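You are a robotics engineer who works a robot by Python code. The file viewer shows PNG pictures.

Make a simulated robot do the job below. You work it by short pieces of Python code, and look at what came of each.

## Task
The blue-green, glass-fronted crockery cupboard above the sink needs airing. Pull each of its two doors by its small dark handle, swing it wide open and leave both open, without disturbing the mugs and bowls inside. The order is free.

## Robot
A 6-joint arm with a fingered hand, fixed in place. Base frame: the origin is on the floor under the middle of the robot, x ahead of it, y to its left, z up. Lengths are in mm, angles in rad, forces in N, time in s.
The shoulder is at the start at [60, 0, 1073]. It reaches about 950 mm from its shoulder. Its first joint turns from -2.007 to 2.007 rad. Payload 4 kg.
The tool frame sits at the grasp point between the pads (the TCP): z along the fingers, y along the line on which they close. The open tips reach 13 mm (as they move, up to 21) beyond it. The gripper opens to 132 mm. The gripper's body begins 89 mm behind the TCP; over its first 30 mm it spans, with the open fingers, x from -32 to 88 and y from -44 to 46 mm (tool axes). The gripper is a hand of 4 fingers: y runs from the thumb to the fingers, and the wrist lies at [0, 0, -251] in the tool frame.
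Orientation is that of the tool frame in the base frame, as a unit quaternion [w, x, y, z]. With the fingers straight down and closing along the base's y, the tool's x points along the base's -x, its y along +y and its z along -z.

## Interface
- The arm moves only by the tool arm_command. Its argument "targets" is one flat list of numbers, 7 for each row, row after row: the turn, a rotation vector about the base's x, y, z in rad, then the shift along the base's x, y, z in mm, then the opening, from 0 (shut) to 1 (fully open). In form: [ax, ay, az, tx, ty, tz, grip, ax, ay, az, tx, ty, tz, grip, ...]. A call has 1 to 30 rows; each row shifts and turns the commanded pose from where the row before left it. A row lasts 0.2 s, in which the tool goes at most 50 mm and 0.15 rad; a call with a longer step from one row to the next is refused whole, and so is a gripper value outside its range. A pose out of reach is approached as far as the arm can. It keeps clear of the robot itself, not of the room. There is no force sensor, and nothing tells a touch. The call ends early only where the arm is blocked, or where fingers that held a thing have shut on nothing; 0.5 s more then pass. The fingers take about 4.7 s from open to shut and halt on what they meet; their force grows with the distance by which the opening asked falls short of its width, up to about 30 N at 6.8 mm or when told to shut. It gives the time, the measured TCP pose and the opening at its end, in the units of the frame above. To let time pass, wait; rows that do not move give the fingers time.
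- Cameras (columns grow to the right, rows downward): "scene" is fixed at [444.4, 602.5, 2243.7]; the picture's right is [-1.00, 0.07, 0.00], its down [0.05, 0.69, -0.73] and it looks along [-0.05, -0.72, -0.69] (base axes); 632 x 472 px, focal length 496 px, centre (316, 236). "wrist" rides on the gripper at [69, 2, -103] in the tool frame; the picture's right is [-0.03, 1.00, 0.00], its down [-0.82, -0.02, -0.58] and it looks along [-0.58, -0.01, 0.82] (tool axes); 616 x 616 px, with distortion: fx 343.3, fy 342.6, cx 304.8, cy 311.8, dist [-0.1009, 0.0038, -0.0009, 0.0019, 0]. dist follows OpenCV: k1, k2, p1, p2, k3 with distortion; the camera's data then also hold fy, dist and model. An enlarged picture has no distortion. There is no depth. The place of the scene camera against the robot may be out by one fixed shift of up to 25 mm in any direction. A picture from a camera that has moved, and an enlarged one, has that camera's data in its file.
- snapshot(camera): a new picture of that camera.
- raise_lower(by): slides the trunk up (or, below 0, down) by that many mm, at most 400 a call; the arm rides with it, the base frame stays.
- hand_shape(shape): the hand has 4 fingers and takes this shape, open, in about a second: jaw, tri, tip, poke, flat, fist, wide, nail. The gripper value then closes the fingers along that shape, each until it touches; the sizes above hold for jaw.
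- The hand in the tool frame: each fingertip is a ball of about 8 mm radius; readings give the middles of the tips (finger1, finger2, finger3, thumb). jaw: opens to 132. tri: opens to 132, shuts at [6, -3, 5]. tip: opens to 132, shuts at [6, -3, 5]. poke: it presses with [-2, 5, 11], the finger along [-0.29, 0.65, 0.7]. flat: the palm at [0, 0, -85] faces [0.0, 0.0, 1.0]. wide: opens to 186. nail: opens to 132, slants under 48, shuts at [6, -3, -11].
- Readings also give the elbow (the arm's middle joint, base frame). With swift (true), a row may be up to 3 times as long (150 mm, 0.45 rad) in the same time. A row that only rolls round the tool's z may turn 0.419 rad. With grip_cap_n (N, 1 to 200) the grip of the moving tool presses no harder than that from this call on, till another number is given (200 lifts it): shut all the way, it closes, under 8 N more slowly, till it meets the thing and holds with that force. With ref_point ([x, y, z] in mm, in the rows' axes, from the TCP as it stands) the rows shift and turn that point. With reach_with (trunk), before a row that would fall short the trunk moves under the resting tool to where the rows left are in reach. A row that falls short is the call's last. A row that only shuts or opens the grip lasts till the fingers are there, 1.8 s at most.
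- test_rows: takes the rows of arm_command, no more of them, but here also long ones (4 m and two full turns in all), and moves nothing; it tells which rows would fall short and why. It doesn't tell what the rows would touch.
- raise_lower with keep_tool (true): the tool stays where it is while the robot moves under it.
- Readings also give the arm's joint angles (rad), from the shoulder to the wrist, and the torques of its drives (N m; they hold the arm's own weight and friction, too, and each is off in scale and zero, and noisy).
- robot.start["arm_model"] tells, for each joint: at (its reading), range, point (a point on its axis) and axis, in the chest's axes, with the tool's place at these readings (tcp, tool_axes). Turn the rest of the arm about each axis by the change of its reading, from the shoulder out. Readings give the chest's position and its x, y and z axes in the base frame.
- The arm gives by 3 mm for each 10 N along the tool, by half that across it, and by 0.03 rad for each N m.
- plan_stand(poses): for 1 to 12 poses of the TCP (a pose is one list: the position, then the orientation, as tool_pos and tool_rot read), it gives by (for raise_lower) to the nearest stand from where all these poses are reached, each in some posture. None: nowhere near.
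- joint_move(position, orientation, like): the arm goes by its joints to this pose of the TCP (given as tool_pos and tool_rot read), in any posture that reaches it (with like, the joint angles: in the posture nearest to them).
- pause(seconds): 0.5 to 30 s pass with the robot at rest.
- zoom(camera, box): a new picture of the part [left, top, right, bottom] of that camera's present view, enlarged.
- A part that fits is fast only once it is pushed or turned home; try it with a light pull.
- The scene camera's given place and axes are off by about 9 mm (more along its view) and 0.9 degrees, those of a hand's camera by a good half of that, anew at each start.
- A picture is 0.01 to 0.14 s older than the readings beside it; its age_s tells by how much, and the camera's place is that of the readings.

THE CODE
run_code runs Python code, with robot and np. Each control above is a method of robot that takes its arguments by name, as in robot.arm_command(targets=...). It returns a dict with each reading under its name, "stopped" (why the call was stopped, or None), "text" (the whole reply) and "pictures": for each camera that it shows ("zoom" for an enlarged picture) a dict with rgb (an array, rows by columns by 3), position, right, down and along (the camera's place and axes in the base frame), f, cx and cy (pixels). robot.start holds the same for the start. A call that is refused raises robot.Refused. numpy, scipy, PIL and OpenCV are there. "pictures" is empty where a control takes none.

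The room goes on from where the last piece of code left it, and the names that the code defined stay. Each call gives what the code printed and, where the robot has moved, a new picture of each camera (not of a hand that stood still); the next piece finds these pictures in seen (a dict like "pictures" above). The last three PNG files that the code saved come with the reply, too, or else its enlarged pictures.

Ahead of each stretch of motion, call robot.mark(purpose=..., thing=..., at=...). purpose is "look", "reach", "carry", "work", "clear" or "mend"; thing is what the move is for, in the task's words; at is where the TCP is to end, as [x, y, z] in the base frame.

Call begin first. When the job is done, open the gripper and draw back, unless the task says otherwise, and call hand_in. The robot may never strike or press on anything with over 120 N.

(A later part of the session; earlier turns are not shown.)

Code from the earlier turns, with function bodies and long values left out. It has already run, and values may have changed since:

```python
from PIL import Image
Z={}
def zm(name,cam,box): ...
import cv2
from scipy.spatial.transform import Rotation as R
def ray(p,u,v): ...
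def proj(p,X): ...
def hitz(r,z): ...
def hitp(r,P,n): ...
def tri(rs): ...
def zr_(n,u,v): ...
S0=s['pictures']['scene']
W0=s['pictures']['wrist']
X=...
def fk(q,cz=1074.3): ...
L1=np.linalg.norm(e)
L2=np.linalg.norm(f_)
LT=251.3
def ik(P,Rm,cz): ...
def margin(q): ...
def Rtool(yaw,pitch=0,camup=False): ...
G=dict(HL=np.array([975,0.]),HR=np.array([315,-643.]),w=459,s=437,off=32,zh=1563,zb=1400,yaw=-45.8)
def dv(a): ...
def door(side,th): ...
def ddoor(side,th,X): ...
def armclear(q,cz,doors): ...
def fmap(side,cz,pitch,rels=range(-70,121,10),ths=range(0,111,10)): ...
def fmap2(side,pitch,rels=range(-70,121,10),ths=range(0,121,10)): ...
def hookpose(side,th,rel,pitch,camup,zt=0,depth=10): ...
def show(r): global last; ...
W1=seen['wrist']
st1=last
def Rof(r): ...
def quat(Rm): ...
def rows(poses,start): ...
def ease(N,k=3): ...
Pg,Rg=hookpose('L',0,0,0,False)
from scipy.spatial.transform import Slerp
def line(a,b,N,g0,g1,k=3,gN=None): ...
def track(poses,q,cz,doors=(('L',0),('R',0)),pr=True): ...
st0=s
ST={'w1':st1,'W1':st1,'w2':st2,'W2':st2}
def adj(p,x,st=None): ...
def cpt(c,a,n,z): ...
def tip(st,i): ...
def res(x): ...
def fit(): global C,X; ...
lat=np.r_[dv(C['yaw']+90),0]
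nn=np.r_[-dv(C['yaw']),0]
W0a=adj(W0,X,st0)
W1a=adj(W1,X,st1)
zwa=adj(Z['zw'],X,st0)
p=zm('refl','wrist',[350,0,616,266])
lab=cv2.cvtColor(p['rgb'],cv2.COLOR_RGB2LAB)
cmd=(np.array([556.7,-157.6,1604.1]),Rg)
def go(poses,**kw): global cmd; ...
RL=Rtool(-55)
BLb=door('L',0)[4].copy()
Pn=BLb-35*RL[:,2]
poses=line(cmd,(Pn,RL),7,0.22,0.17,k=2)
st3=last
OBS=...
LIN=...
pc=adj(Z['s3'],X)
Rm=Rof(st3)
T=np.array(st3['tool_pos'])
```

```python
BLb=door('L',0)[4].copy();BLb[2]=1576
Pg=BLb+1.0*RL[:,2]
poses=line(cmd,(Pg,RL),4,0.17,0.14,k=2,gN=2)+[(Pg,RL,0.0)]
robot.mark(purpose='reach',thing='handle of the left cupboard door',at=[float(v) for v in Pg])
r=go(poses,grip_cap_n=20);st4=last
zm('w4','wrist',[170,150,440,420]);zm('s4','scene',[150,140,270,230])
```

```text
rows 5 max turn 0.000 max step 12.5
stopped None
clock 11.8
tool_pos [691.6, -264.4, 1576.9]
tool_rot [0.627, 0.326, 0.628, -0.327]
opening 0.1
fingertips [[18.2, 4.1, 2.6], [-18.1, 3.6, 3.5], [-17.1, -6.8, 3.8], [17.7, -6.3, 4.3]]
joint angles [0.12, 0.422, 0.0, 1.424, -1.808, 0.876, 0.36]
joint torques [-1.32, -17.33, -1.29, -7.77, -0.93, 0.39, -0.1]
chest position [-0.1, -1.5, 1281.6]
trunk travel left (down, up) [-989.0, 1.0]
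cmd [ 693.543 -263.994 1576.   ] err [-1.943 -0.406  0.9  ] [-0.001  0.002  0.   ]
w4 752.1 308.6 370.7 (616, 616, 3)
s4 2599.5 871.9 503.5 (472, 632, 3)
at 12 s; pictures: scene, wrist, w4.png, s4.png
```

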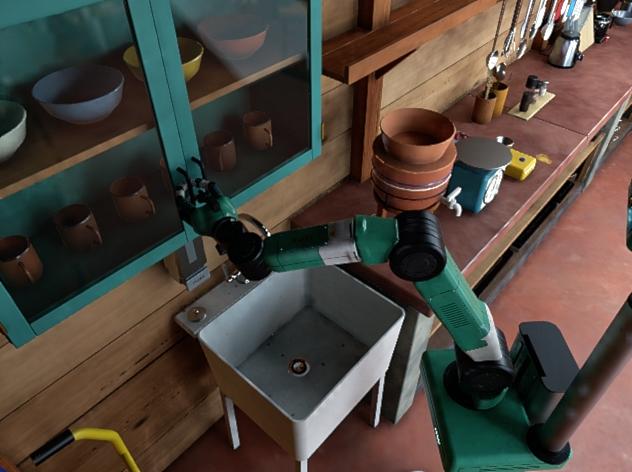

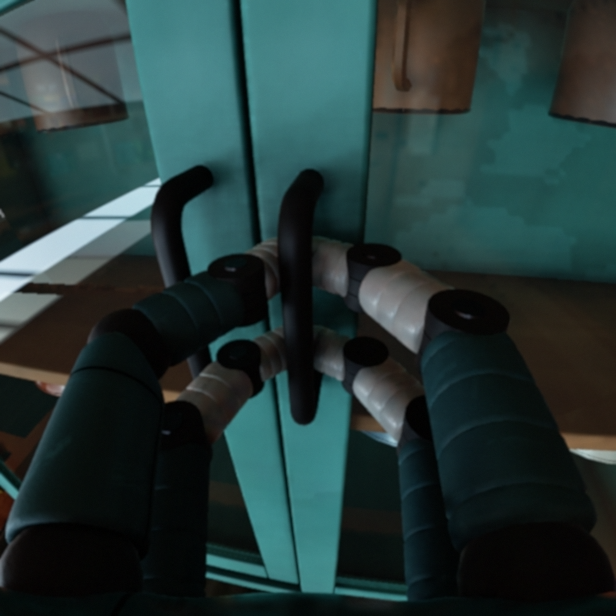

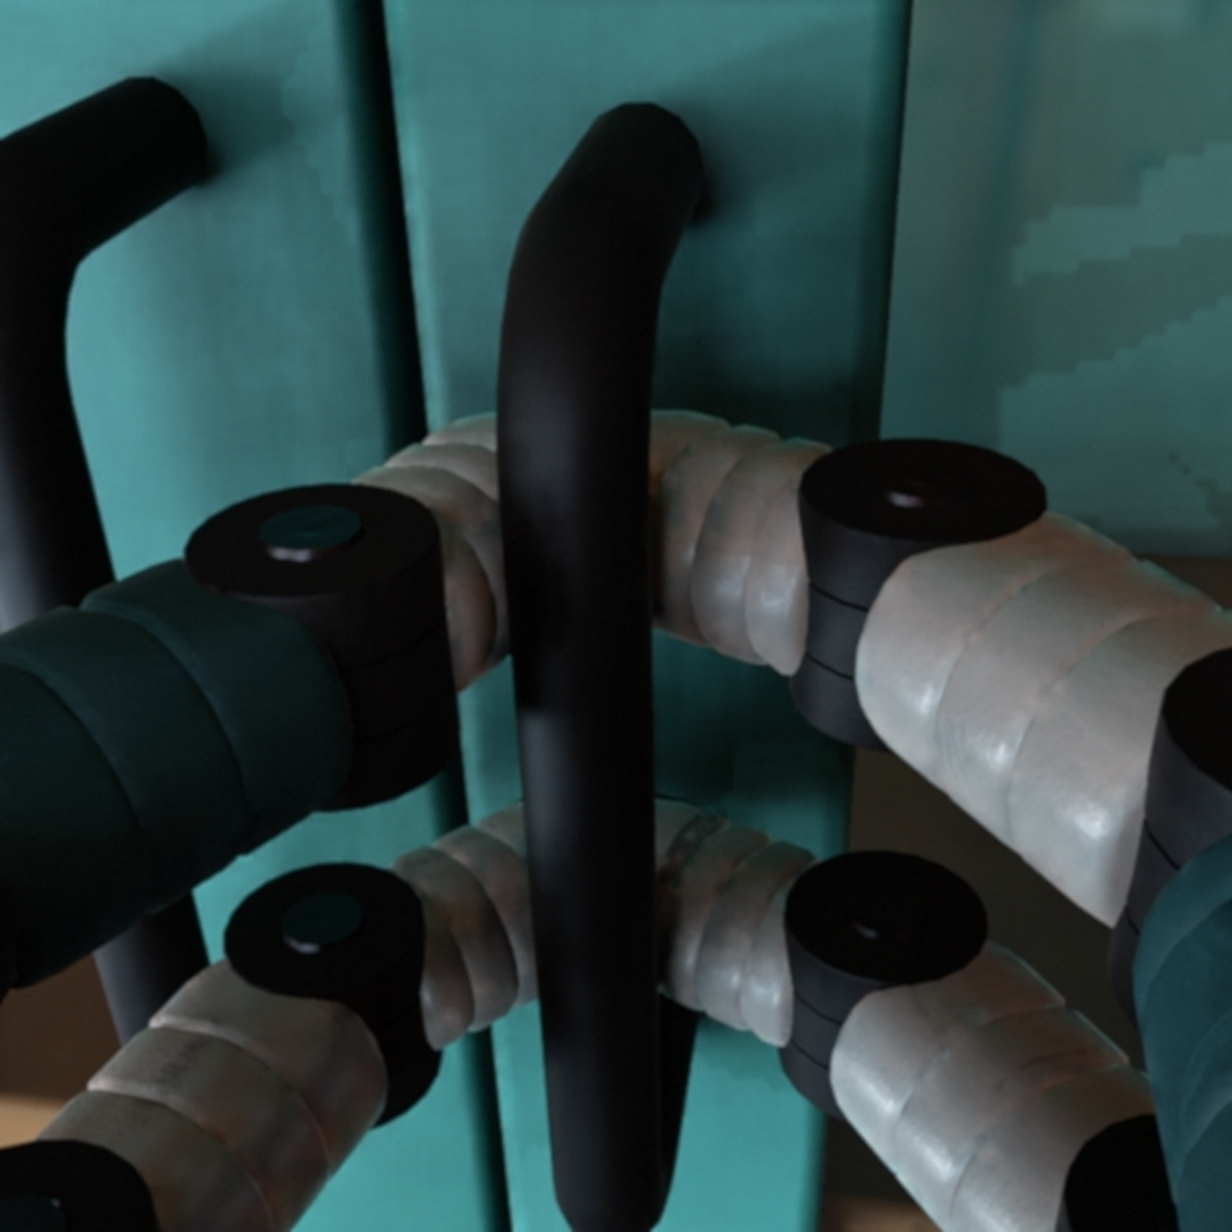

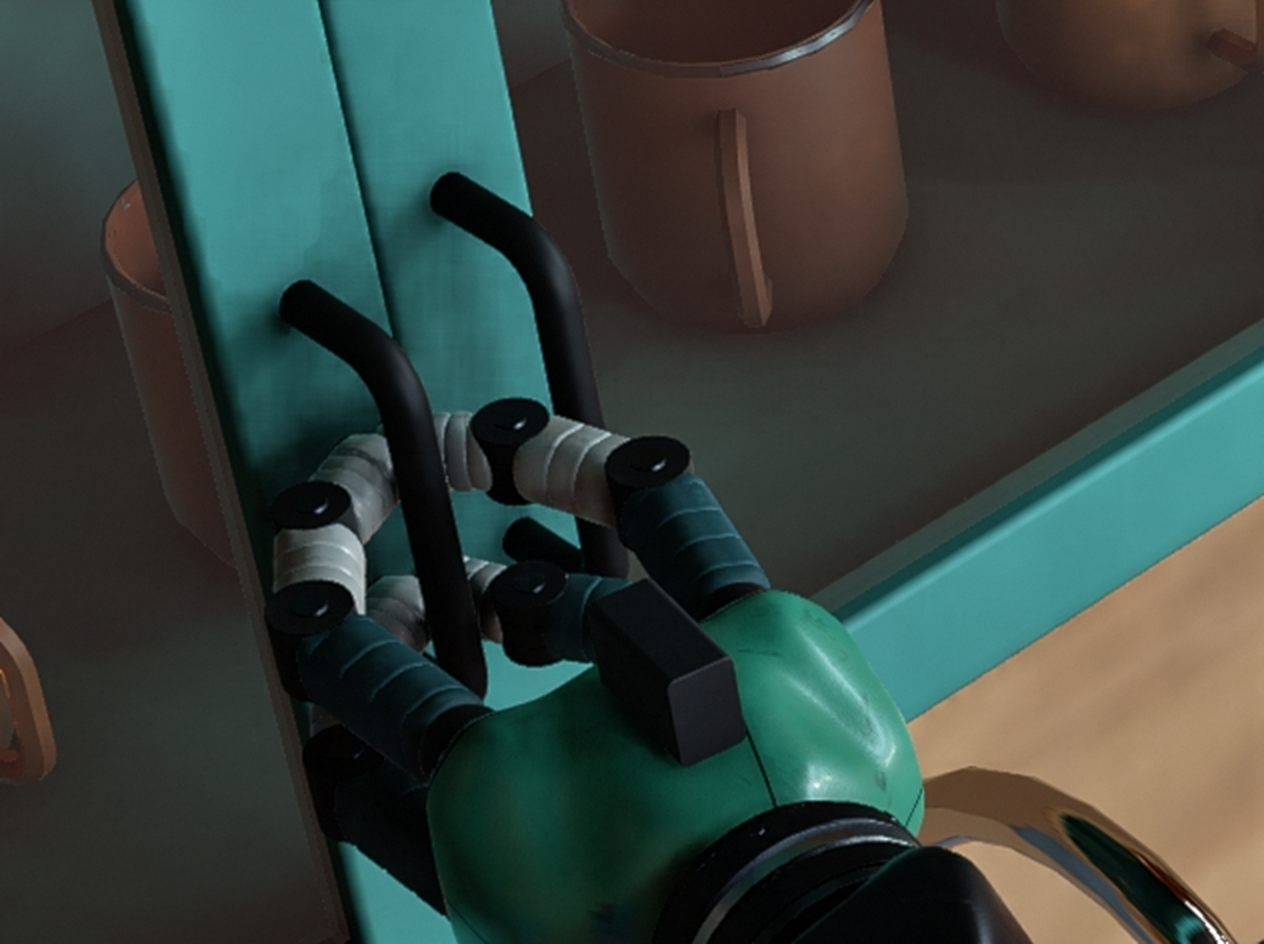

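```python
def Lpose(th,yaw=-55,zb=-7.5):
    B=door('L',th)[4].copy();B[2]=1576;Rm=Rtool(yaw);return B-zb*Rm[:,2],Rm
for th in (60,64,66,68,70):
    P,Rm=Lpose(th);print(th,L1+L2-np.linalg.norm(P-LT*Rm[:,2]-[60,0,1282]))
poses=[Lpose(0.9+(35-0.9)*t)+(0.,) for t in ease(15,4)]
robot.mark(purpose='work',thing='left cupboard door, by its handle',at=[float(v) for v in Lpose(67)[0]])
r=go(poses);st5=last
zm('w5','wrist',[170,150,440,420]);b=proj(adj(S0,X),door('L',35)[4]);print(b);zm('s5','scene',[int(b[0]-80),int(b[1]-55),int(b[0]+80),int(b[1]+65)])
```

```text
60 77.1074795749879
64 53.74629578086342
66 41.57420643936575
68 29.117292776871523
70 16.406015034902566
rows 15 max turn 0.000 max step 21.2
stopped None
clock 15.3
tool_pos [592.4, -35.2, 1575.4]
tool_rot [0.626, 0.327, 0.628, -0.328]
opening 2.1
fingertips [[18.6, 4.4, 2.8], [-18.0, 4.9, 3.1], [-17.4, -3.6, 3.6], [17.9, -6.4, 4.0]]
joint angles [-0.415, 0.246, 0.0, 1.696, -1.641, 1.391, 0.377]
joint torques [-0.84, -12.84, -1.19, -7.36, -0.94, 0.71, -0.19]
chest position [0.3, -1.4, 1281.6]
trunk travel left (down, up) [-989.0, 1.0]
cmd [ 593.633  -34.161 1576.   ] err [-1.233 -1.039 -0.6  ] [ 0.     0.003 -0.003]
w5 752.1 308.6 370.7 (616, 616, 3)
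[228.694 267.505]
s5 1949.6 662.1 94.4 (472, 632, 3)
at 15 s; pictures: scene, wrist, w5.png, s5.png
```

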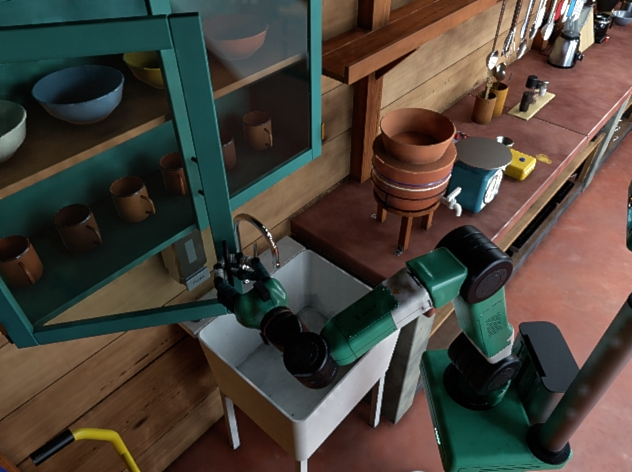

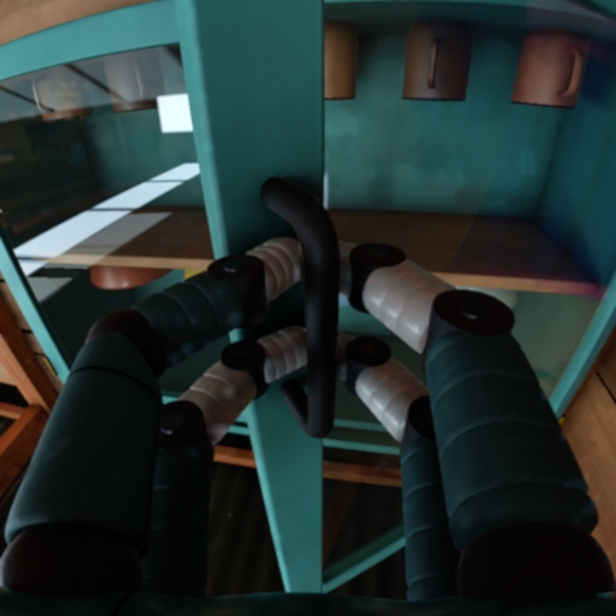

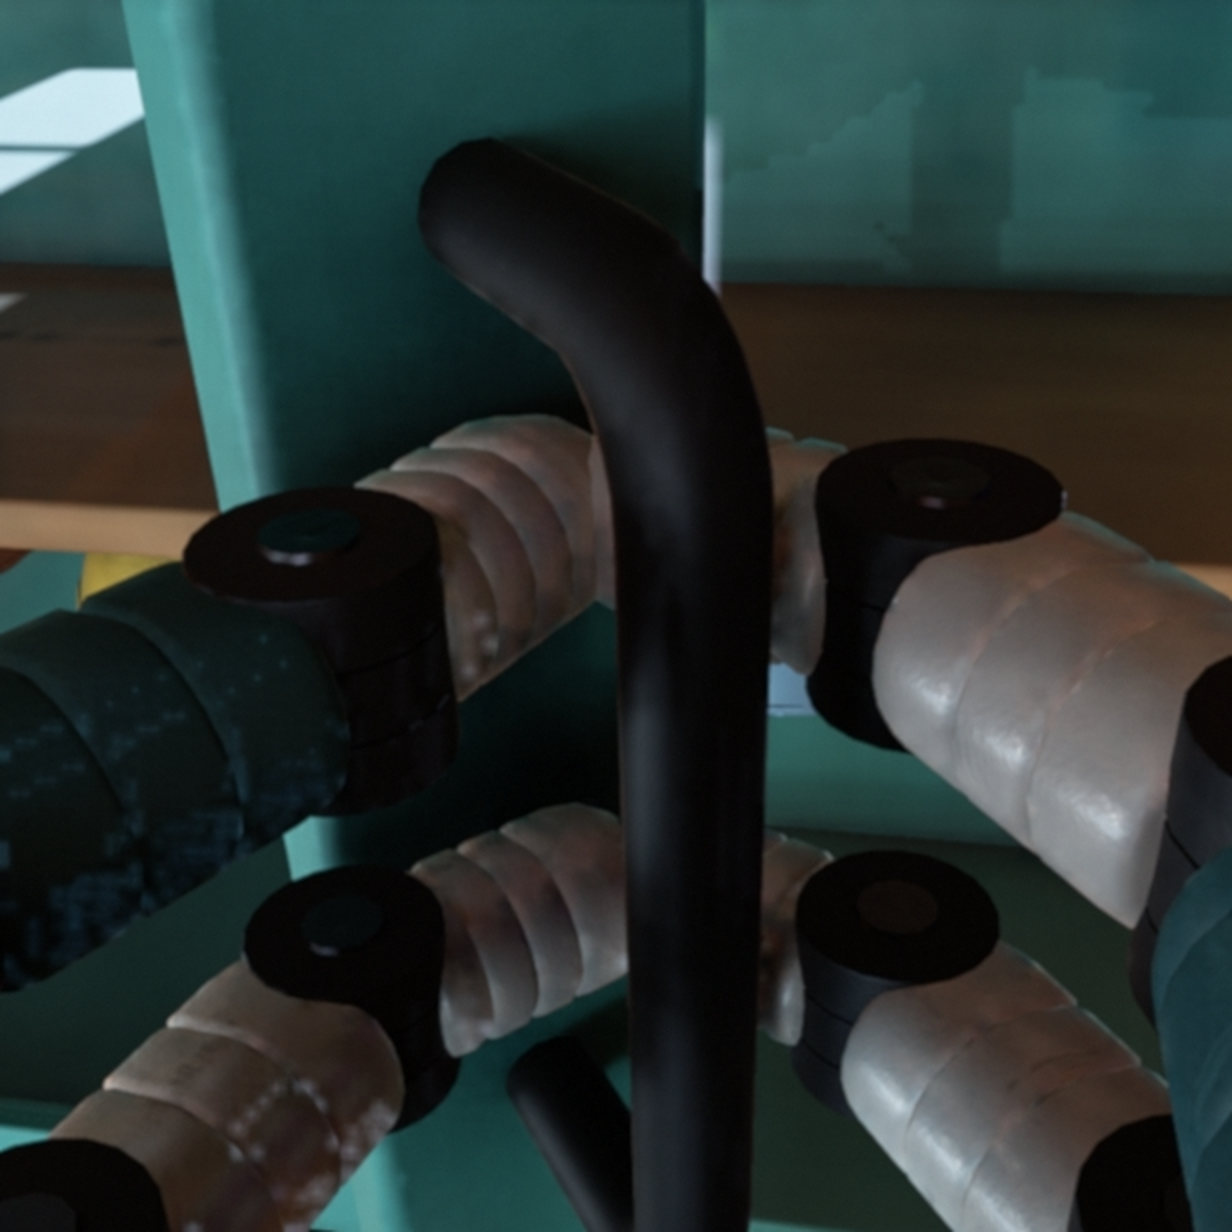

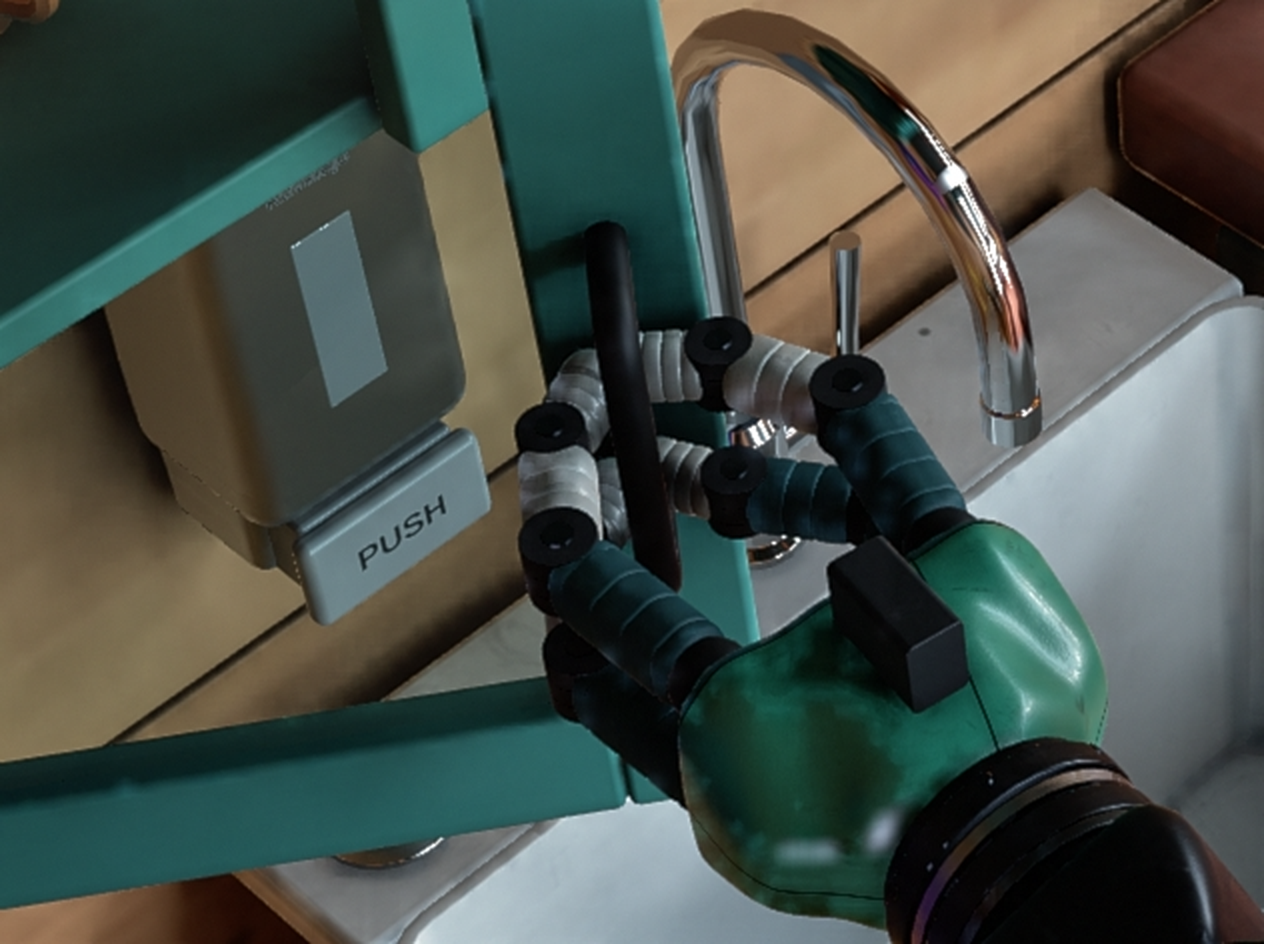

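```python
ST['w4']=st4;ST['w5']=st5
def ar(n,u,v): return ray(adj(Z[n],X,ST.get(n)),(u+.5)/2-.5,(v+.5)/2-.5)
def polar(side,P):
    H,u,n,_,_=door(side,0);d=P[:2]-H;return round(float(np.linalg.norm(d)),1),round(float(np.degrees(np.arctan2(d@n,d@u))),2)
def tri2(rs): return tri([(np.r_[o[:2],0],np.r_[d[:2],0]/np.linalg.norm(d[:2])) for o,d in rs])[0]
print('nominal foot',np.hypot(G['s'],C['hn']),'bar',polar('L',door('L',0)[4]),'joint',C['ha']-2-C['st'])
P=hitz(ar('s5',606,237),C['zhi']);print('scene foot',P,polar('L',P))
P=hitz(ar('s5',628,805),C['zb']);print('scene joint',P,polar('L',P))
P=hitz(ar('zm',666,771),C['zb']);print('scene joint R closed',P,polar('R',P))
P,e=tri([ar('s5',606,237),ar('w5',557,1085)]);print('tri foot',P,e,polar('L',P))
for nm,rs,st in(('5',[ar('s5',632,430),ar('w5',695,600),ar('w5',692,1200)],st5),('4',[ar('s4',428,520),ar('w4',576,450),ar('w4',606,1100)],st4)):
    P=tri2(rs);P[2]=st['tool_pos'][2];print('bar',nm,P,polar('L',P),Rof(st).T@(P-st['tool_pos']))
zm('zl5','scene',[0,280,106,360]);zm('top5','scene',[130,0,236,80])
```

```text
nominal foot 426.3085158467388 bar (427.3, 3.92) joint 407.5239540512132
scene foot [ 592.448  -47.684 1627.361] (426.8, 36.24)
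scene joint [ 612.863  -46.376 1422.679] (406.5, 35.98)
scene joint R closed [ 670.066 -331.827 1422.679] (406.0, -0.42)
tri foot [ 592.909  -45.927 1628.627] [np.float64(0.8225352890311297), np.float64(0.8225352890310131)] (426.1, 36.47)
bar 5 [ 587.572  -14.283 1575.4  ] (427.8, 40.77) [  0.016   7.987 -19.926]
bar 4 [ 687.329 -257.026 1576.9  ] (427.6, 5.03) [ 0.004  0.734 -8.489]
zl5 2924.4 1864.4 -259.6 (472, 632, 3)
top5 2924.4 1100.7 1392.4 (472, 632, 3)
at 15 s; pictures: zl5.png, top5.png
```

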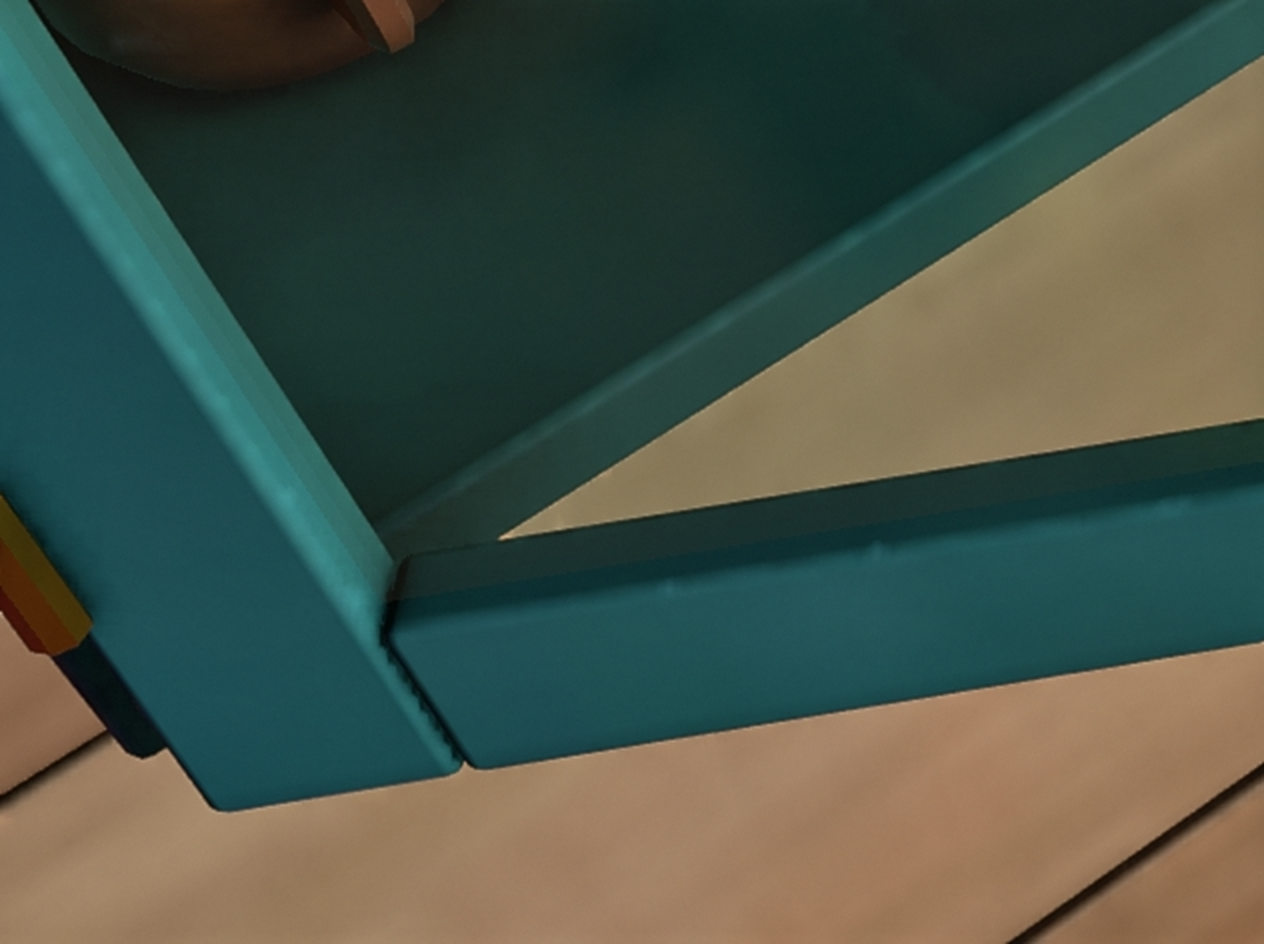

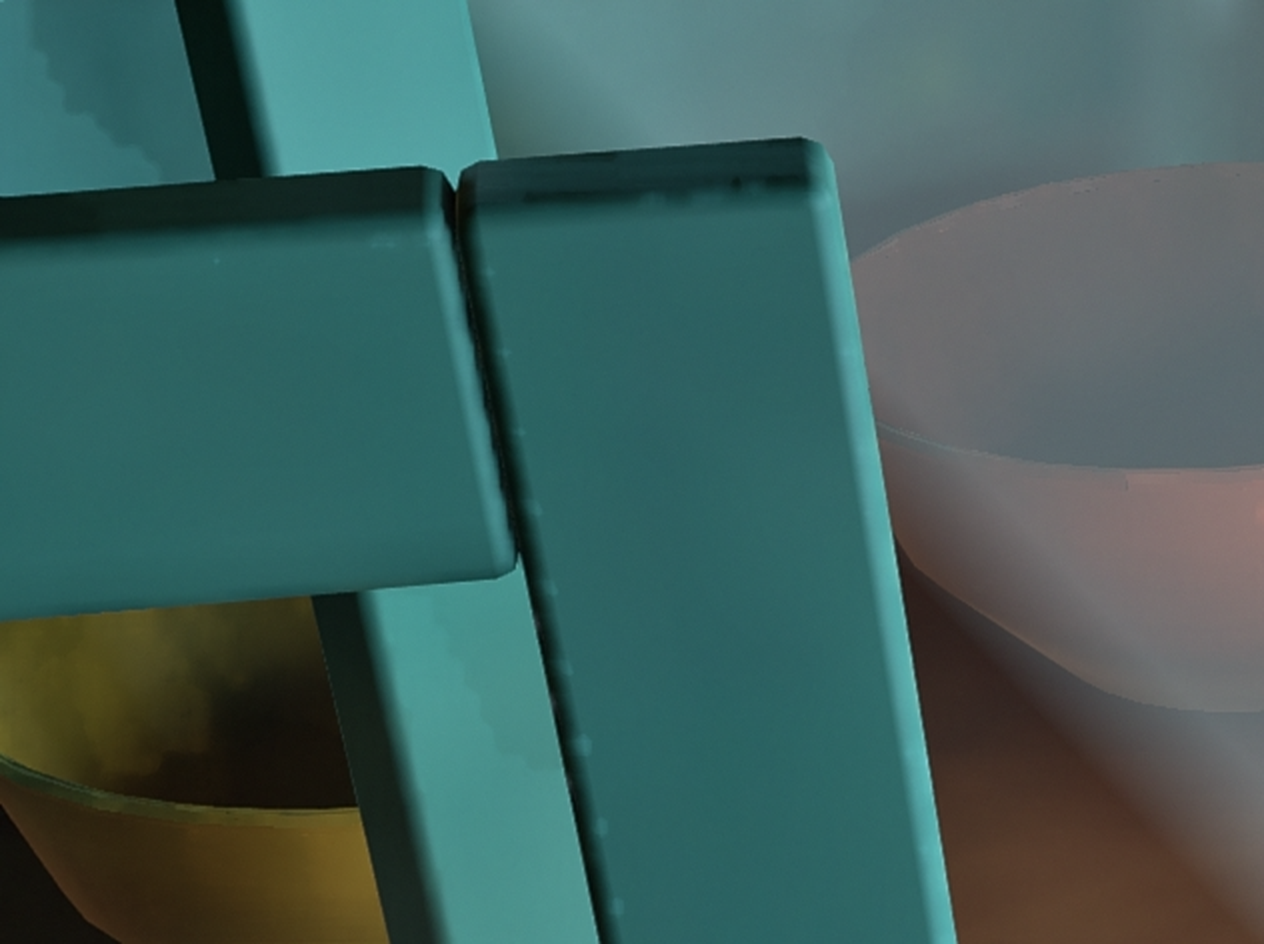

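```python
v=np.r_[.3,.6,.85,1,1,1,1,1,np.linspace(1,0,12)[1:-1]];ts=np.cumsum(v)/v.sum()
poses=[Lpose(35+30*t,-55-5*t)+(0.,) for t in ts]
qs=track(poses[-3:],np.array(last['joint angles']),1282,doors=[('L',65)])
P,Rm=poses[-1][:2];print('reach margin',L1+L2-np.linalg.norm(P-LT*Rm[:,2]-[60,0,1282]))
t=robot.test_rows(targets=rows(poses,cmd))['text'];print(t)
if 'every row is in reach' in t:
    robot.mark(purpose='work',thing='left cupboard door, by its handle',at=[float(v) for v in P])
    r=go(poses);st6=last;ST['w6']=st6
    zm('w6','wrist',[150,130,460,440]);b=proj(adj(S0,X),door('L',65)[4]);print(b);zm('s6','scene',[int(b[0]-80),int(b[1]-60),int(b[0]+80),min(472,int(b[1]+60))])
```

```text
0 [ 625.  179. 1576.] [-0.735  0.741  0.     0.85  -1.567  1.781  0.02 ] dq 0.85 m 0.23 clear 50
1 [ 626.  183. 1576.] [-0.738  0.756  0.     0.82  -1.57   1.784  0.005] dq 0.03 m 0.22 clear 53
2 [ 627.  184. 1576.] [-0.739  0.764  0.     0.804 -1.571  1.786 -0.003] dq 0.02 m 0.22 clear 54
reach margin 28.977288120634284
rows 18 max turn 0.007 max step 19.0
every row is in reach
fingertips at the last pose, as now bent (base frame): [[631.0, 184.0, 1559.0], [631.0, 184.0, 1595.0], [624.0, 180.0, 1594.0], [623.0, 179.0, 1558.0]]
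rows 18 max turn 0.007 max step 19.0
stopped None
clock 19.4
tool_pos [626.9, 183.5, 1577.5]
tool_rot [0.611, 0.353, 0.615, -0.352]
opening 0.6
fingertips [[17.8, 6.0, 4.9], [-18.0, 5.3, 5.1], [-18.0, -6.6, 4.6], [18.5, -7.1, 4.0]]
joint angles [-0.74, 0.757, 0.0, 0.808, -1.566, 1.784, -0.005]
joint torques [-1.05, -21.19, -1.25, -6.53, -1.15, 0.31, -0.16]
chest position [0.2, -1.4, 1281.6]
trunk travel left (down, up) [-989.0, 1.0]
cmd [ 626.599  184.119 1576.   ] err [ 0.301 -0.619  1.5  ] [0.004 0.004 0.003]
w6 646.2 308.9 363.1 (616, 616, 3)
[195.16  374.872]
s6 1949.6 791.9 -306.8 (472, 632, 3)
at 19 s; pictures: scene, wrist, w6.png, s6.png
```

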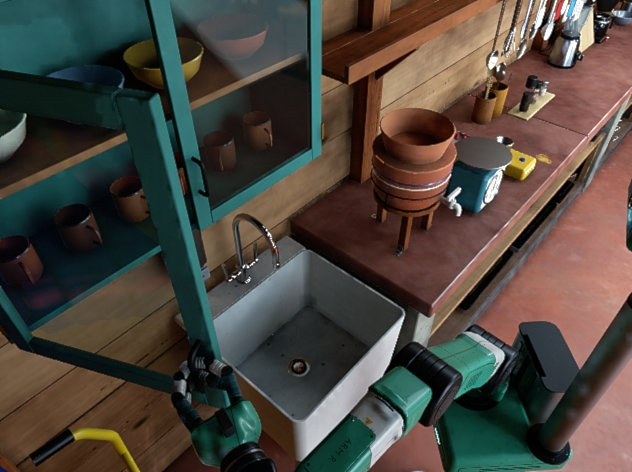

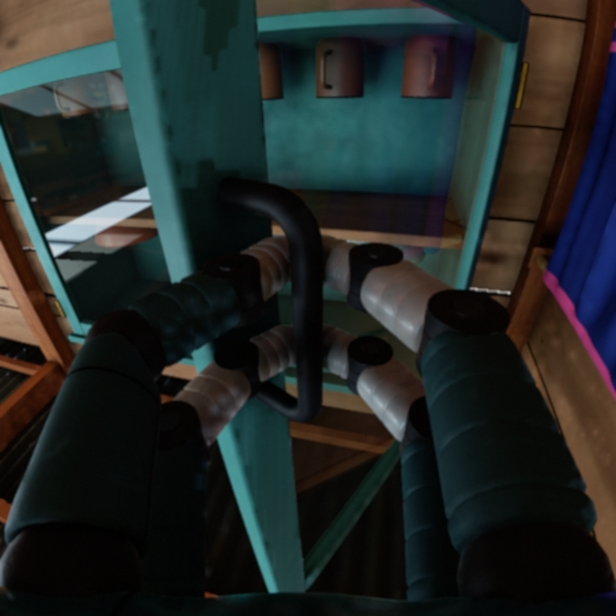

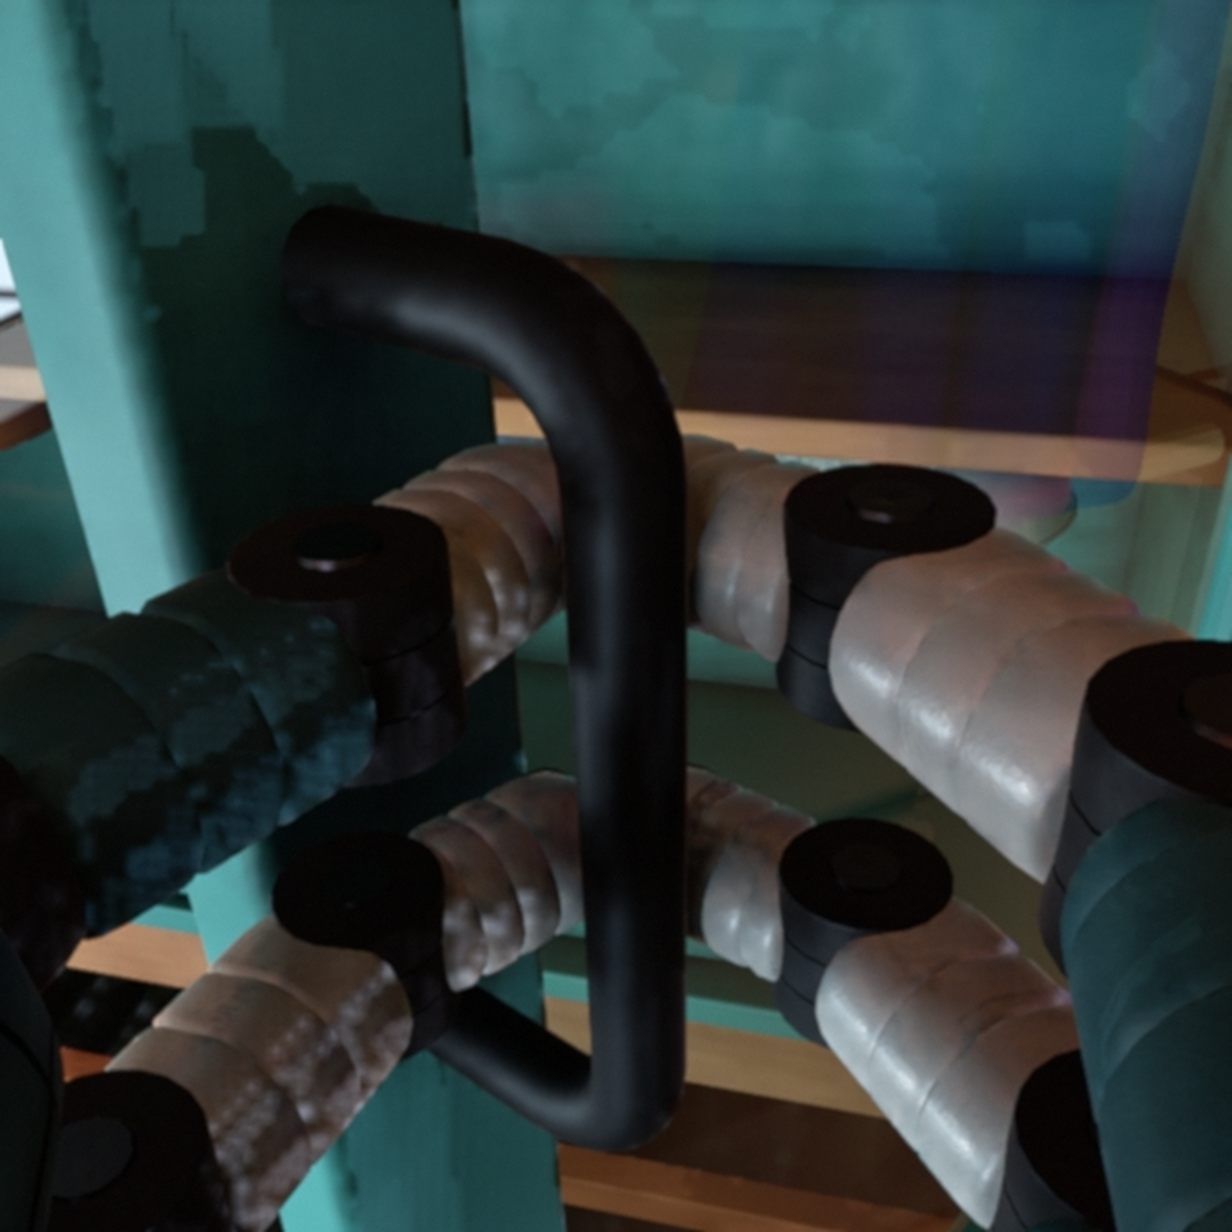

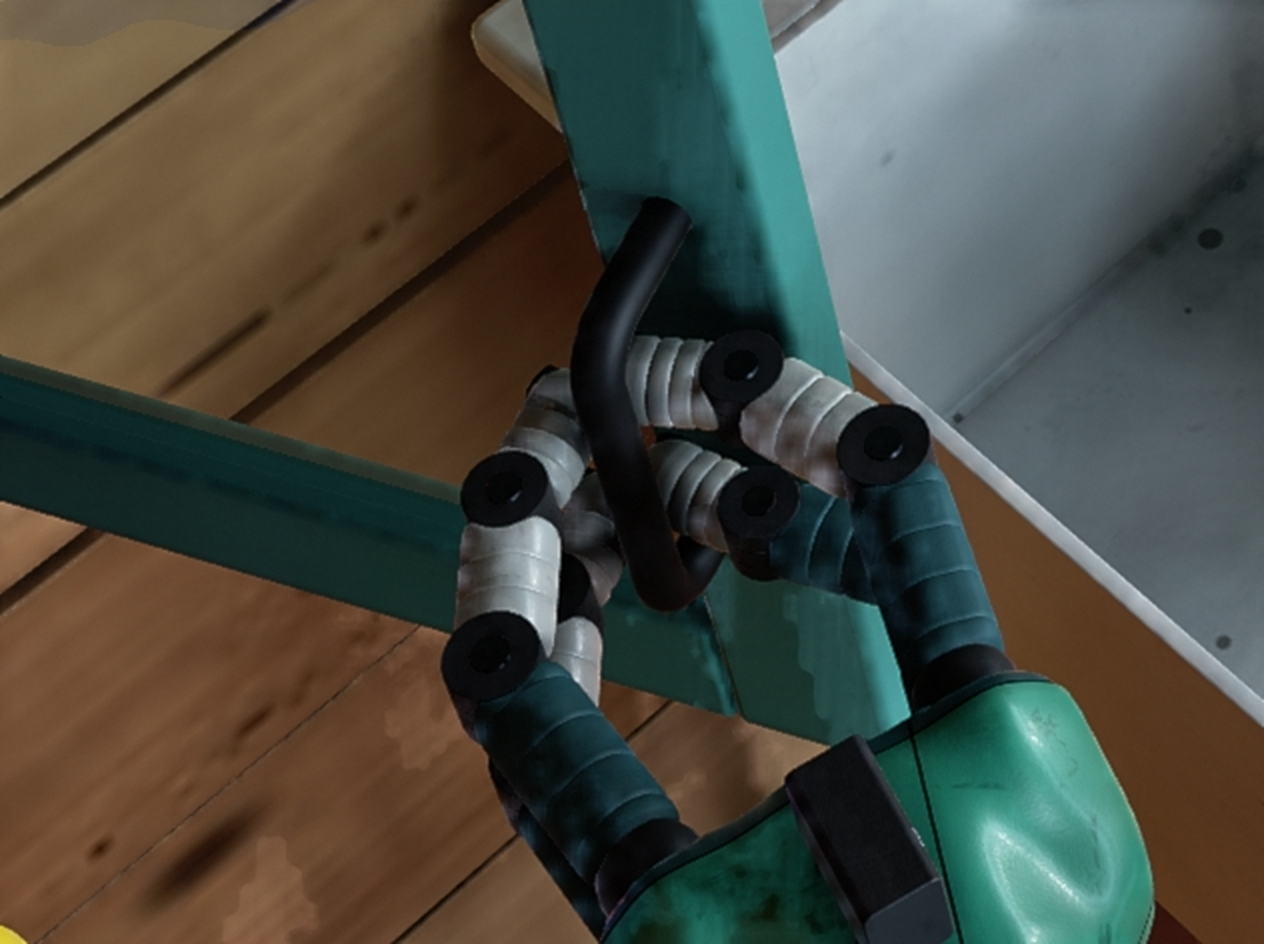

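```python
W6=seen['wrist'];S6=seen['scene']
P=hitz(ar('s6',668,217),C['zhi']);print('scene foot',P,polar('L',P))
P=hitz(ar('s6',739,715),C['zb']);print('scene joint',P,polar('L',P))
P=tri2([ar('s6',622,470),ar('w6',624,520),ar('w6',637,1000)]);P[2]=1577;print('bar',P,polar('L',P),Rof(st6).T@(P-st6['tool_pos']))
thL=polar('L',P)[1]-3.92
H,u,n,yin,B=door('L',thL)
def indoor(P,side,th):
    H,u,n,_,B=door(side,th);d=P[...,:2]-B[:2];return np.stack([d@u,d@n+C['off'],P[...,2]-B[2]],-1)
for nm,rr in(('front corner',ar('s6',730,130)),('back corner',ar('s6',795,130)),('w front',ar('w6',150,380)),('w back',ar('w6',45,380))):
    print(nm,indoor(hitp(rr,np.r_[H+u*446.5,0],np.r_[u,0]),'L',thL))
pc=adj(Z['s6'],X);Rm=Rof(st6);T=np.array(st6['tool_pos'])
for nm,uu,v,xx in(('f3 dip',742,365,-27),('f3 pip',883,441,-28),('f2 dip',504,487,-27),('f2 pip',490,654,-28),('th ip',759,501,9),('f2 mcp',645,885,-18),('f3 mcp',962,700,-18)):
    print(nm,Rm.T@(hitp(ray(pc,uu/2,v/2),T+Rm[:,0]*xx,Rm[:,0])-T))
W6a=adj(W6,X,st6)
P=tri2([ray(W1a,294,512),ray(W6a,548,268)]);print('curtain far edge',P,P@lat,P@nn)
def handpts(w):
    ty=6.5+w*0.53 if w<6 else 8+w/2;dy=25+w*0.44;py=39.5+w*0.3
    segs=[]
    for x,sg in((18,1),(-18,1),(-18,-1)):
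        segs+=[((x,sg*ty,5),(x,sg*dy,-11.3),8,9.3),((x,sg*dy,-11.3),(x,sg*py,-43),9.3,10.5),((x,sg*py,-43),(x,sg*32,-92),10.5,11.5)]
    segs+=[((18,-ty,5),(18,-dy+5.5,-16),8.5,10),((18,-dy+5.5,-16),(18,-py,-46),10,12),((18,-py,-46),(18,-32,-92),12,13)]
    for x in(-14,14):
        for y in(-26,26): segs.append(((x,y,-104),(x,y,-140),20,20))
    segs+=[((72,0,-112),(66,0,-135),22,22),((-45,0,-105),(-45,0,-135),12,12),((0,0,-160),(0,0,-251),42,52)]
    t=np.linspace(0,1,9)[:,None]
    return np.vstack([np.array(a)+(np.array(b)-a)*t for a,b,_,_ in segs]),np.concatenate([r0+(r1-r0)*t[:,0] for _,_,r0,r1 in segs])
hh=(C['zhi']-C['zlo'])/2
def handclear(P,Rm,w,side,th):
    p,r=handpts(w);q=indoor(P+p@Rm.T,side,th);a,d,z=q.T
    dd=np.sqrt(np.maximum(0,np.maximum(-426-a,a-20.3))**2+np.maximum(0,np.maximum(d,-20-d))**2+np.maximum(0,G['zb']-G['zh']-z)**2)-r
    db=np.sqrt(a**2+(d-C['off'])**2+np.maximum(0,abs(z)-hh)**2)-r-4.2
    dl=np.sqrt(a**2+np.maximum(0,np.maximum(-d,d-C['off']))**2+(abs(z)-hh)**2)-r-4.2
    return np.array([dd.min(),db.min(),dl.min()])
def Rroll(yaw,pitch,roll): return Rtool(yaw,pitch)@R.from_euler('z',roll,degrees=True).as_matrix()
def tippose(th,rel,pitch,beta,dist=12.4,zt=0,roll=90):
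    H,u,n,yin,B=door('L',th);Rm=Rroll(yin+rel,pitch,roll);b=np.radians(beta)
    return B+np.r_[dist*(u*np.sin(b)-n*np.cos(b)),zt]-Rm@np.array([-18,0,5.]),Rm
def rmargin(P,Rm,cz=1282): return L1+L2-np.linalg.norm(P-LT*Rm[:,2]-[60,0,cz])
for pitch in (0,20,30,40):
  for th in (90,93):
    for rel in range(90,150):
        P,Rm=tippose(th,rel,pitch,25)
        if rmargin(P,Rm)>8: print(pitch,th,rel,[handclear(*tippose(th,rel,pitch,b),0,'L',th).round(1) for b in (10,25,35)]);break
```

```text
scene foot [ 612.179  163.308 1627.361] (427.1, 64.98)
scene joint [ 630.716  153.615 1422.679] (406.4, 64.58)
bar [ 623.619  192.755 1577.   ] (427.5, 69.22) [ 0.551  1.82  -9.646]
front corner [20.199  1.179 81.961]
back corner [ 20.199 -17.667  57.175]
w front [ 20.199   1.246 -42.371]
w back [ 20.199 -15.447 -38.994]
f3 dip [-27.    -24.465 -12.063]
f3 pip [-28.    -39.362 -42.171]
f2 dip [-27.     22.805 -11.833]
f2 pip [-28.     37.535 -42.729]
th ip [  9.    -19.632 -17.328]
f2 mcp [-18.     31.071 -92.033]
f3 mcp [-18.    -29.803 -91.224]
curtain far edge [1167.696   57.828    0.   ] 865.3995735132372 -786.0924865690539
0 90 114 [array([ 0.8,  0.2, 13.2]), array([ 3.2,  0.2, 15.3]), array([ 4.9,  0.2, 16.6])]
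0 93 123 [array([-2.9,  0.2, 12.5]), array([-0.6,  0.2, 14.5]), array([ 1.4,  0.2, 15.8])]
20 90 107 [array([ 3.3, -0.6,  4.1]), array([ 5.3, -1.2,  6.3]), array([ 6.9, -1.5,  7.7])]
20 93 116 [array([-0.6, -1. ,  3.5]), array([ 1.8, -1.4,  5.9]), array([ 3.6, -1.7,  7.2])]
30 90 105 [array([ 3.7, -0.8, -1.8]), array([ 5.5, -1.6,  0.8]), array([ 7.1, -2.1,  2.3])]
30 93 114 [array([ 0.3, -1.3, -2.2]), array([ 2.1, -2. ,  0.5]), array([ 3.9, -2.4,  2. ])]
40 90 105 [array([ 3.4, -2.1, -8.2]), array([ 5.3, -3. , -5.6]), array([ 6.9, -3.6, -4. ])]
40 93 115 [array([-0.5, -2.7, -8.4]), array([ 1.5, -3.6, -5.7]), array([ 3.2, -4. , -4.1])]
at 19 s; pictures: none, as the robot has not moved
```

```python
from scipy.interpolate import PchipInterpolator as PC
Pe,Re=tippose(thL,85,20,15,dist=15.5,zt=4)
print('end',indoor(Pe,'L',thL),handclear(Pe,Re,0,'L',thL))
P0,R0=cmd;ctr=P0+R0[:,1]*1.5
K=np.array([P0,ctr-R0[:,2]*14,ctr-R0[:,2]*32,Pe-Re[:,2]*20+np.r_[n*3,0],Pe]);tk=[0,2,4,13,19]
fP=PC(tk,K);sl=Slerp([0,1],R.from_matrix([R0,Re]));er=np.r_[0,0,0,0,ease(14,2),1,1]
ws=[15]*5+[10,5]+[0]*13
regrip=[(P0,R0,15/132)]+[(fP(i),sl(min(1,er[i])).as_matrix(),ws[i]/132) for i in range(1,20)]
for i,(P,Rm,g) in enumerate(regrip): print(i,indoor(P,'L',thL).round(1),handclear(P,Rm,g*132,'L',thL).round(1),handclear(P,Rm,15,'L',thL).round(1),round(rmargin(P,Rm)))
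qs=track(regrip,np.array(last['joint angles']),1282,doors=[('L',thL)])
print(robot.test_rows(targets=rows(regrip,cmd))['text'])
def pushpose(th):
    t=(th-thL)/(92.5-thL);return tippose(th,85+31*t,20,15+13*t,dist=13.8,zt=4)
push=[pushpose(th)+(0,) for th in np.linspace(thL+1,92.5,10)]
track(push,qs[-1],1282,doors=lambda i:[('L',np.linspace(thL+1,92.5,10)[i])])
print([ (handclear(*pushpose(th),0,'L',th).round(1),round(rmargin(*pushpose(th)))) for th in (70,80,88,92.5)])
print(robot.test_rows(targets=rows(regrip+push,cmd))['text'])
```

```text
end [ 7.123 35.09   2.29 ] [8.039 2.979 8.434]
0 [-5.6 24.7 -5.8] [-1.2  7.3  9.1] [-1.2  7.3  9.1] 29
1 [-1.2 29.6 -5.8] [4.2 4.1 9.7] [4.2 4.1 9.7] 27
2 [ 4.2 34.8 -5.8] [10.2  3.  11.4] [10.2  3.  11.4] 25
3 [12.  42.1 -5.8] [18.4  6.  15.7] [18.4  6.  15.7] 22
4 [18.  46.4 -5.8] [22.4 10.3 18.4] [22.4 10.3 18.4] 26
5 [19.8 45.6 -5.8] [21.7  8.9 16.5] [20.  10.1 17.1] 40
6 [21.3 44.9 -5.7] [21.8  7.8 16. ] [17.9  9.6 16. ] 54
7 [22.7 44.1 -5.6] [21.4  8.5 17. ] [16.   9.3 15.1] 68
8 [23.8 43.4 -5.5] [19.5  9.3 18. ] [14.3  9.  14.6] 84
9 [24.7 42.6 -5.4] [17.8 10.1 19.2] [12.8  8.8 14.4] 99
10 [25.4 41.8 -5.2] [16.2 11.  20.6] [11.4  8.7 14.7] 115
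11 [25.8 41.1 -5. ] [14.7 11.8 22.3] [10.3  9.  15.4] 131
12 [25.9 40.4 -4.8] [13.4 12.6 23.9] [ 9.3  9.4 16.5] 146
13 [25.8 39.7 -4.6] [12.2 13.4 25.3] [ 8.6 10.1 18.2] 160
14 [25.  39.1 -4.1] [11.  13.7 26.2] [ 8.2 10.6 19.6] 172
15 [22.9 38.3 -3.2] [10.  11.1 22.5] [ 8.  10.5 18.1] 183
16 [19.9 37.5 -2.1] [ 9.7  7.9 16.8] [ 8.8  6.4 11.9] 191
17 [16.1 36.7 -0.7] [ 9.7  5.1 12.8] [9.5 3.6 7.3] 194
18 [11.8 35.9  0.7] [ 8.8  3.5 10.7] [8.6 2.8 4.8] 192
19 [ 7.1 35.1  2.3] [8.  3.  8.4] [7.8 2.6 2.8] 190
0 [ 627.  184. 1576.] [-0.739  0.764  0.     0.804 -1.571  1.786 -0.003] dq 0.01 m 0.22 clear 52
1 [ 624.  190. 1576.] [-0.749  0.775  0.     0.782 -1.574  1.796 -0.014] dq 0.02 m 0.21 clear 59
2 [ 621.  197. 1576.] [-0.761  0.786  0.     0.76  -1.577  1.808 -0.026] dq 0.02 m 0.20 clear 66
3 [ 616.  207. 1576.] [-0.778  0.801  0.     0.728 -1.581  1.825 -0.042] dq 0.03 m 0.18 clear 76
4 [ 612.  213. 1576.] [-0.793  0.774  0.     0.777 -1.568  1.811  0.043] dq 0.09 m 0.20 clear 82
5 [ 610.  213. 1576.] [-0.801  0.706  0.     0.903 -1.547  1.759  0.229] dq 0.19 m 0.25 clear 81
6 [ 608.  212. 1576.] [-0.807  0.646  0.     1.017 -1.541  1.704  0.406] dq 0.18 m 0.30 clear 80
7 [ 607.  212. 1576.] [-0.811  0.591  0.     1.123 -1.548  1.649  0.58 ] dq 0.17 m 0.36 clear 79
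8 [ 605.  212. 1576.] [-0.814  0.542  0.     1.221 -1.567  1.596  0.752] dq 0.17 m 0.41 clear 77
9 [ 604.  211. 1576.] [-0.815  0.499  0.     1.313 -1.599  1.547  0.925] dq 0.17 m 0.46 clear 76
10 [ 603.  211. 1577.] [-0.814  0.462  0.     1.399 -1.642  1.504  1.099] dq 0.17 m 0.50 clear 74
11 [ 603.  210. 1577.] [-0.81   0.431  0.     1.478 -1.694  1.469  1.275] dq 0.18 m 0.54 clear 73
12 [ 602.  210. 1577.] [-0.804  0.407  0.     1.551 -1.756  1.443  1.454] dq 0.18 m 0.56 clear 71
13 [ 602.  209. 1577.] [-0.795  0.389  0.     1.616 -1.823  1.428  1.634] dq 0.18 m 0.58 clear 69
14 [ 603.  208. 1578.] [-0.783  0.379  0.     1.673 -1.895  1.424  1.815] dq 0.18 m 0.58 clear 66
15 [ 605.  207. 1579.] [-0.767  0.377  0.     1.719 -1.97   1.43   1.994] dq 0.18 m 0.58 clear 61
16 [ 607.  205. 1580.] [-0.748  0.382  0.     1.755 -2.044  1.446  2.17 ] dq 0.18 m 0.56 clear 56
17 [ 610.  203. 1581.] [-0.733  0.387  0.     1.766 -2.083  1.453  2.255] dq 0.09 m 0.55 clear 51
18 [ 614.  201. 1583.] [-0.724  0.388  0.     1.758 -2.088  1.443  2.253] dq 0.01 m 0.56 clear 47
19 [ 618.  198. 1584.] [-0.714  0.39   0.     1.749 -2.093  1.433  2.251] dq 0.01 m 0.57 clear 42
rows 20 max turn 0.137 max step 10.7
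every row is in reach
fingertips at the last pose, as now bent (base frame): [[627.0, 213.0, 1592.0], [612.0, 180.0, 1592.0], [615.0, 179.0, 1579.0], [631.0, 211.0, 1579.0]]
0 [ 622.  207. 1584.] [-0.722  0.408  0.     1.719 -2.088  1.431  2.238] dq 0.03 m 0.58 clear 42
1 [ 631.  227. 1584.] [-0.74   0.452  0.     1.645 -2.078  1.424  2.207] dq 0.07 m 0.58 clear 41
2 [ 640.  246. 1584.] [-0.754  0.497  0.     1.565 -2.069  1.413  2.173] dq 0.08 m 0.59 clear 40
3 [ 651.  266. 1584.] [-0.766  0.546  0.     1.478 -2.061  1.398  2.137] dq 0.09 m 0.61 clear 40
4 [ 663.  284. 1584.] [-0.774  0.597  0.     1.383 -2.054  1.379  2.097] dq 0.09 m 0.63 clear 39
5 [ 676.  302. 1584.] [-0.78   0.652  0.     1.279 -2.045  1.355  2.054] dq 0.10 m 0.65 clear 38
6 [ 689.  319. 1584.] [-0.784  0.712  0.     1.163 -2.035  1.327  2.004] dq 0.12 m 0.68 clear 37
7 [ 704.  336. 1584.] [-0.785  0.78   0.     1.031 -2.022  1.293  1.946] dq 0.13 m 0.71 clear 37
8 [ 719.  352. 1584.] [-0.785  0.858  0.     0.872 -2.002  1.252  1.873] dq 0.16 m 0.75 clear 36
9 [ 735.  367. 1584.] [-0.783  0.958  0.     0.662 -1.968  1.2    1.77 ] dq 0.21 m 0.63 clear 35
[(array([8.7, 1.1, 8.5]), 161), (array([5.6, 0.5, 9.2]), 99), (array([3.1, 0.1, 9.4]), 47), (array([ 1.5, -0.1,  9.4]), 17)]
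rows 30 max turn 0.137 max step 22.1
every row is in reach
fingertips at the last pose, as now bent (base frame): [[743.0, 382.0, 1592.0], [730.0, 348.0, 1592.0], [734.0, 347.0, 1579.0], [747.0, 381.0, 1579.0]]
at 19 s; pictures: scene, wrist
```

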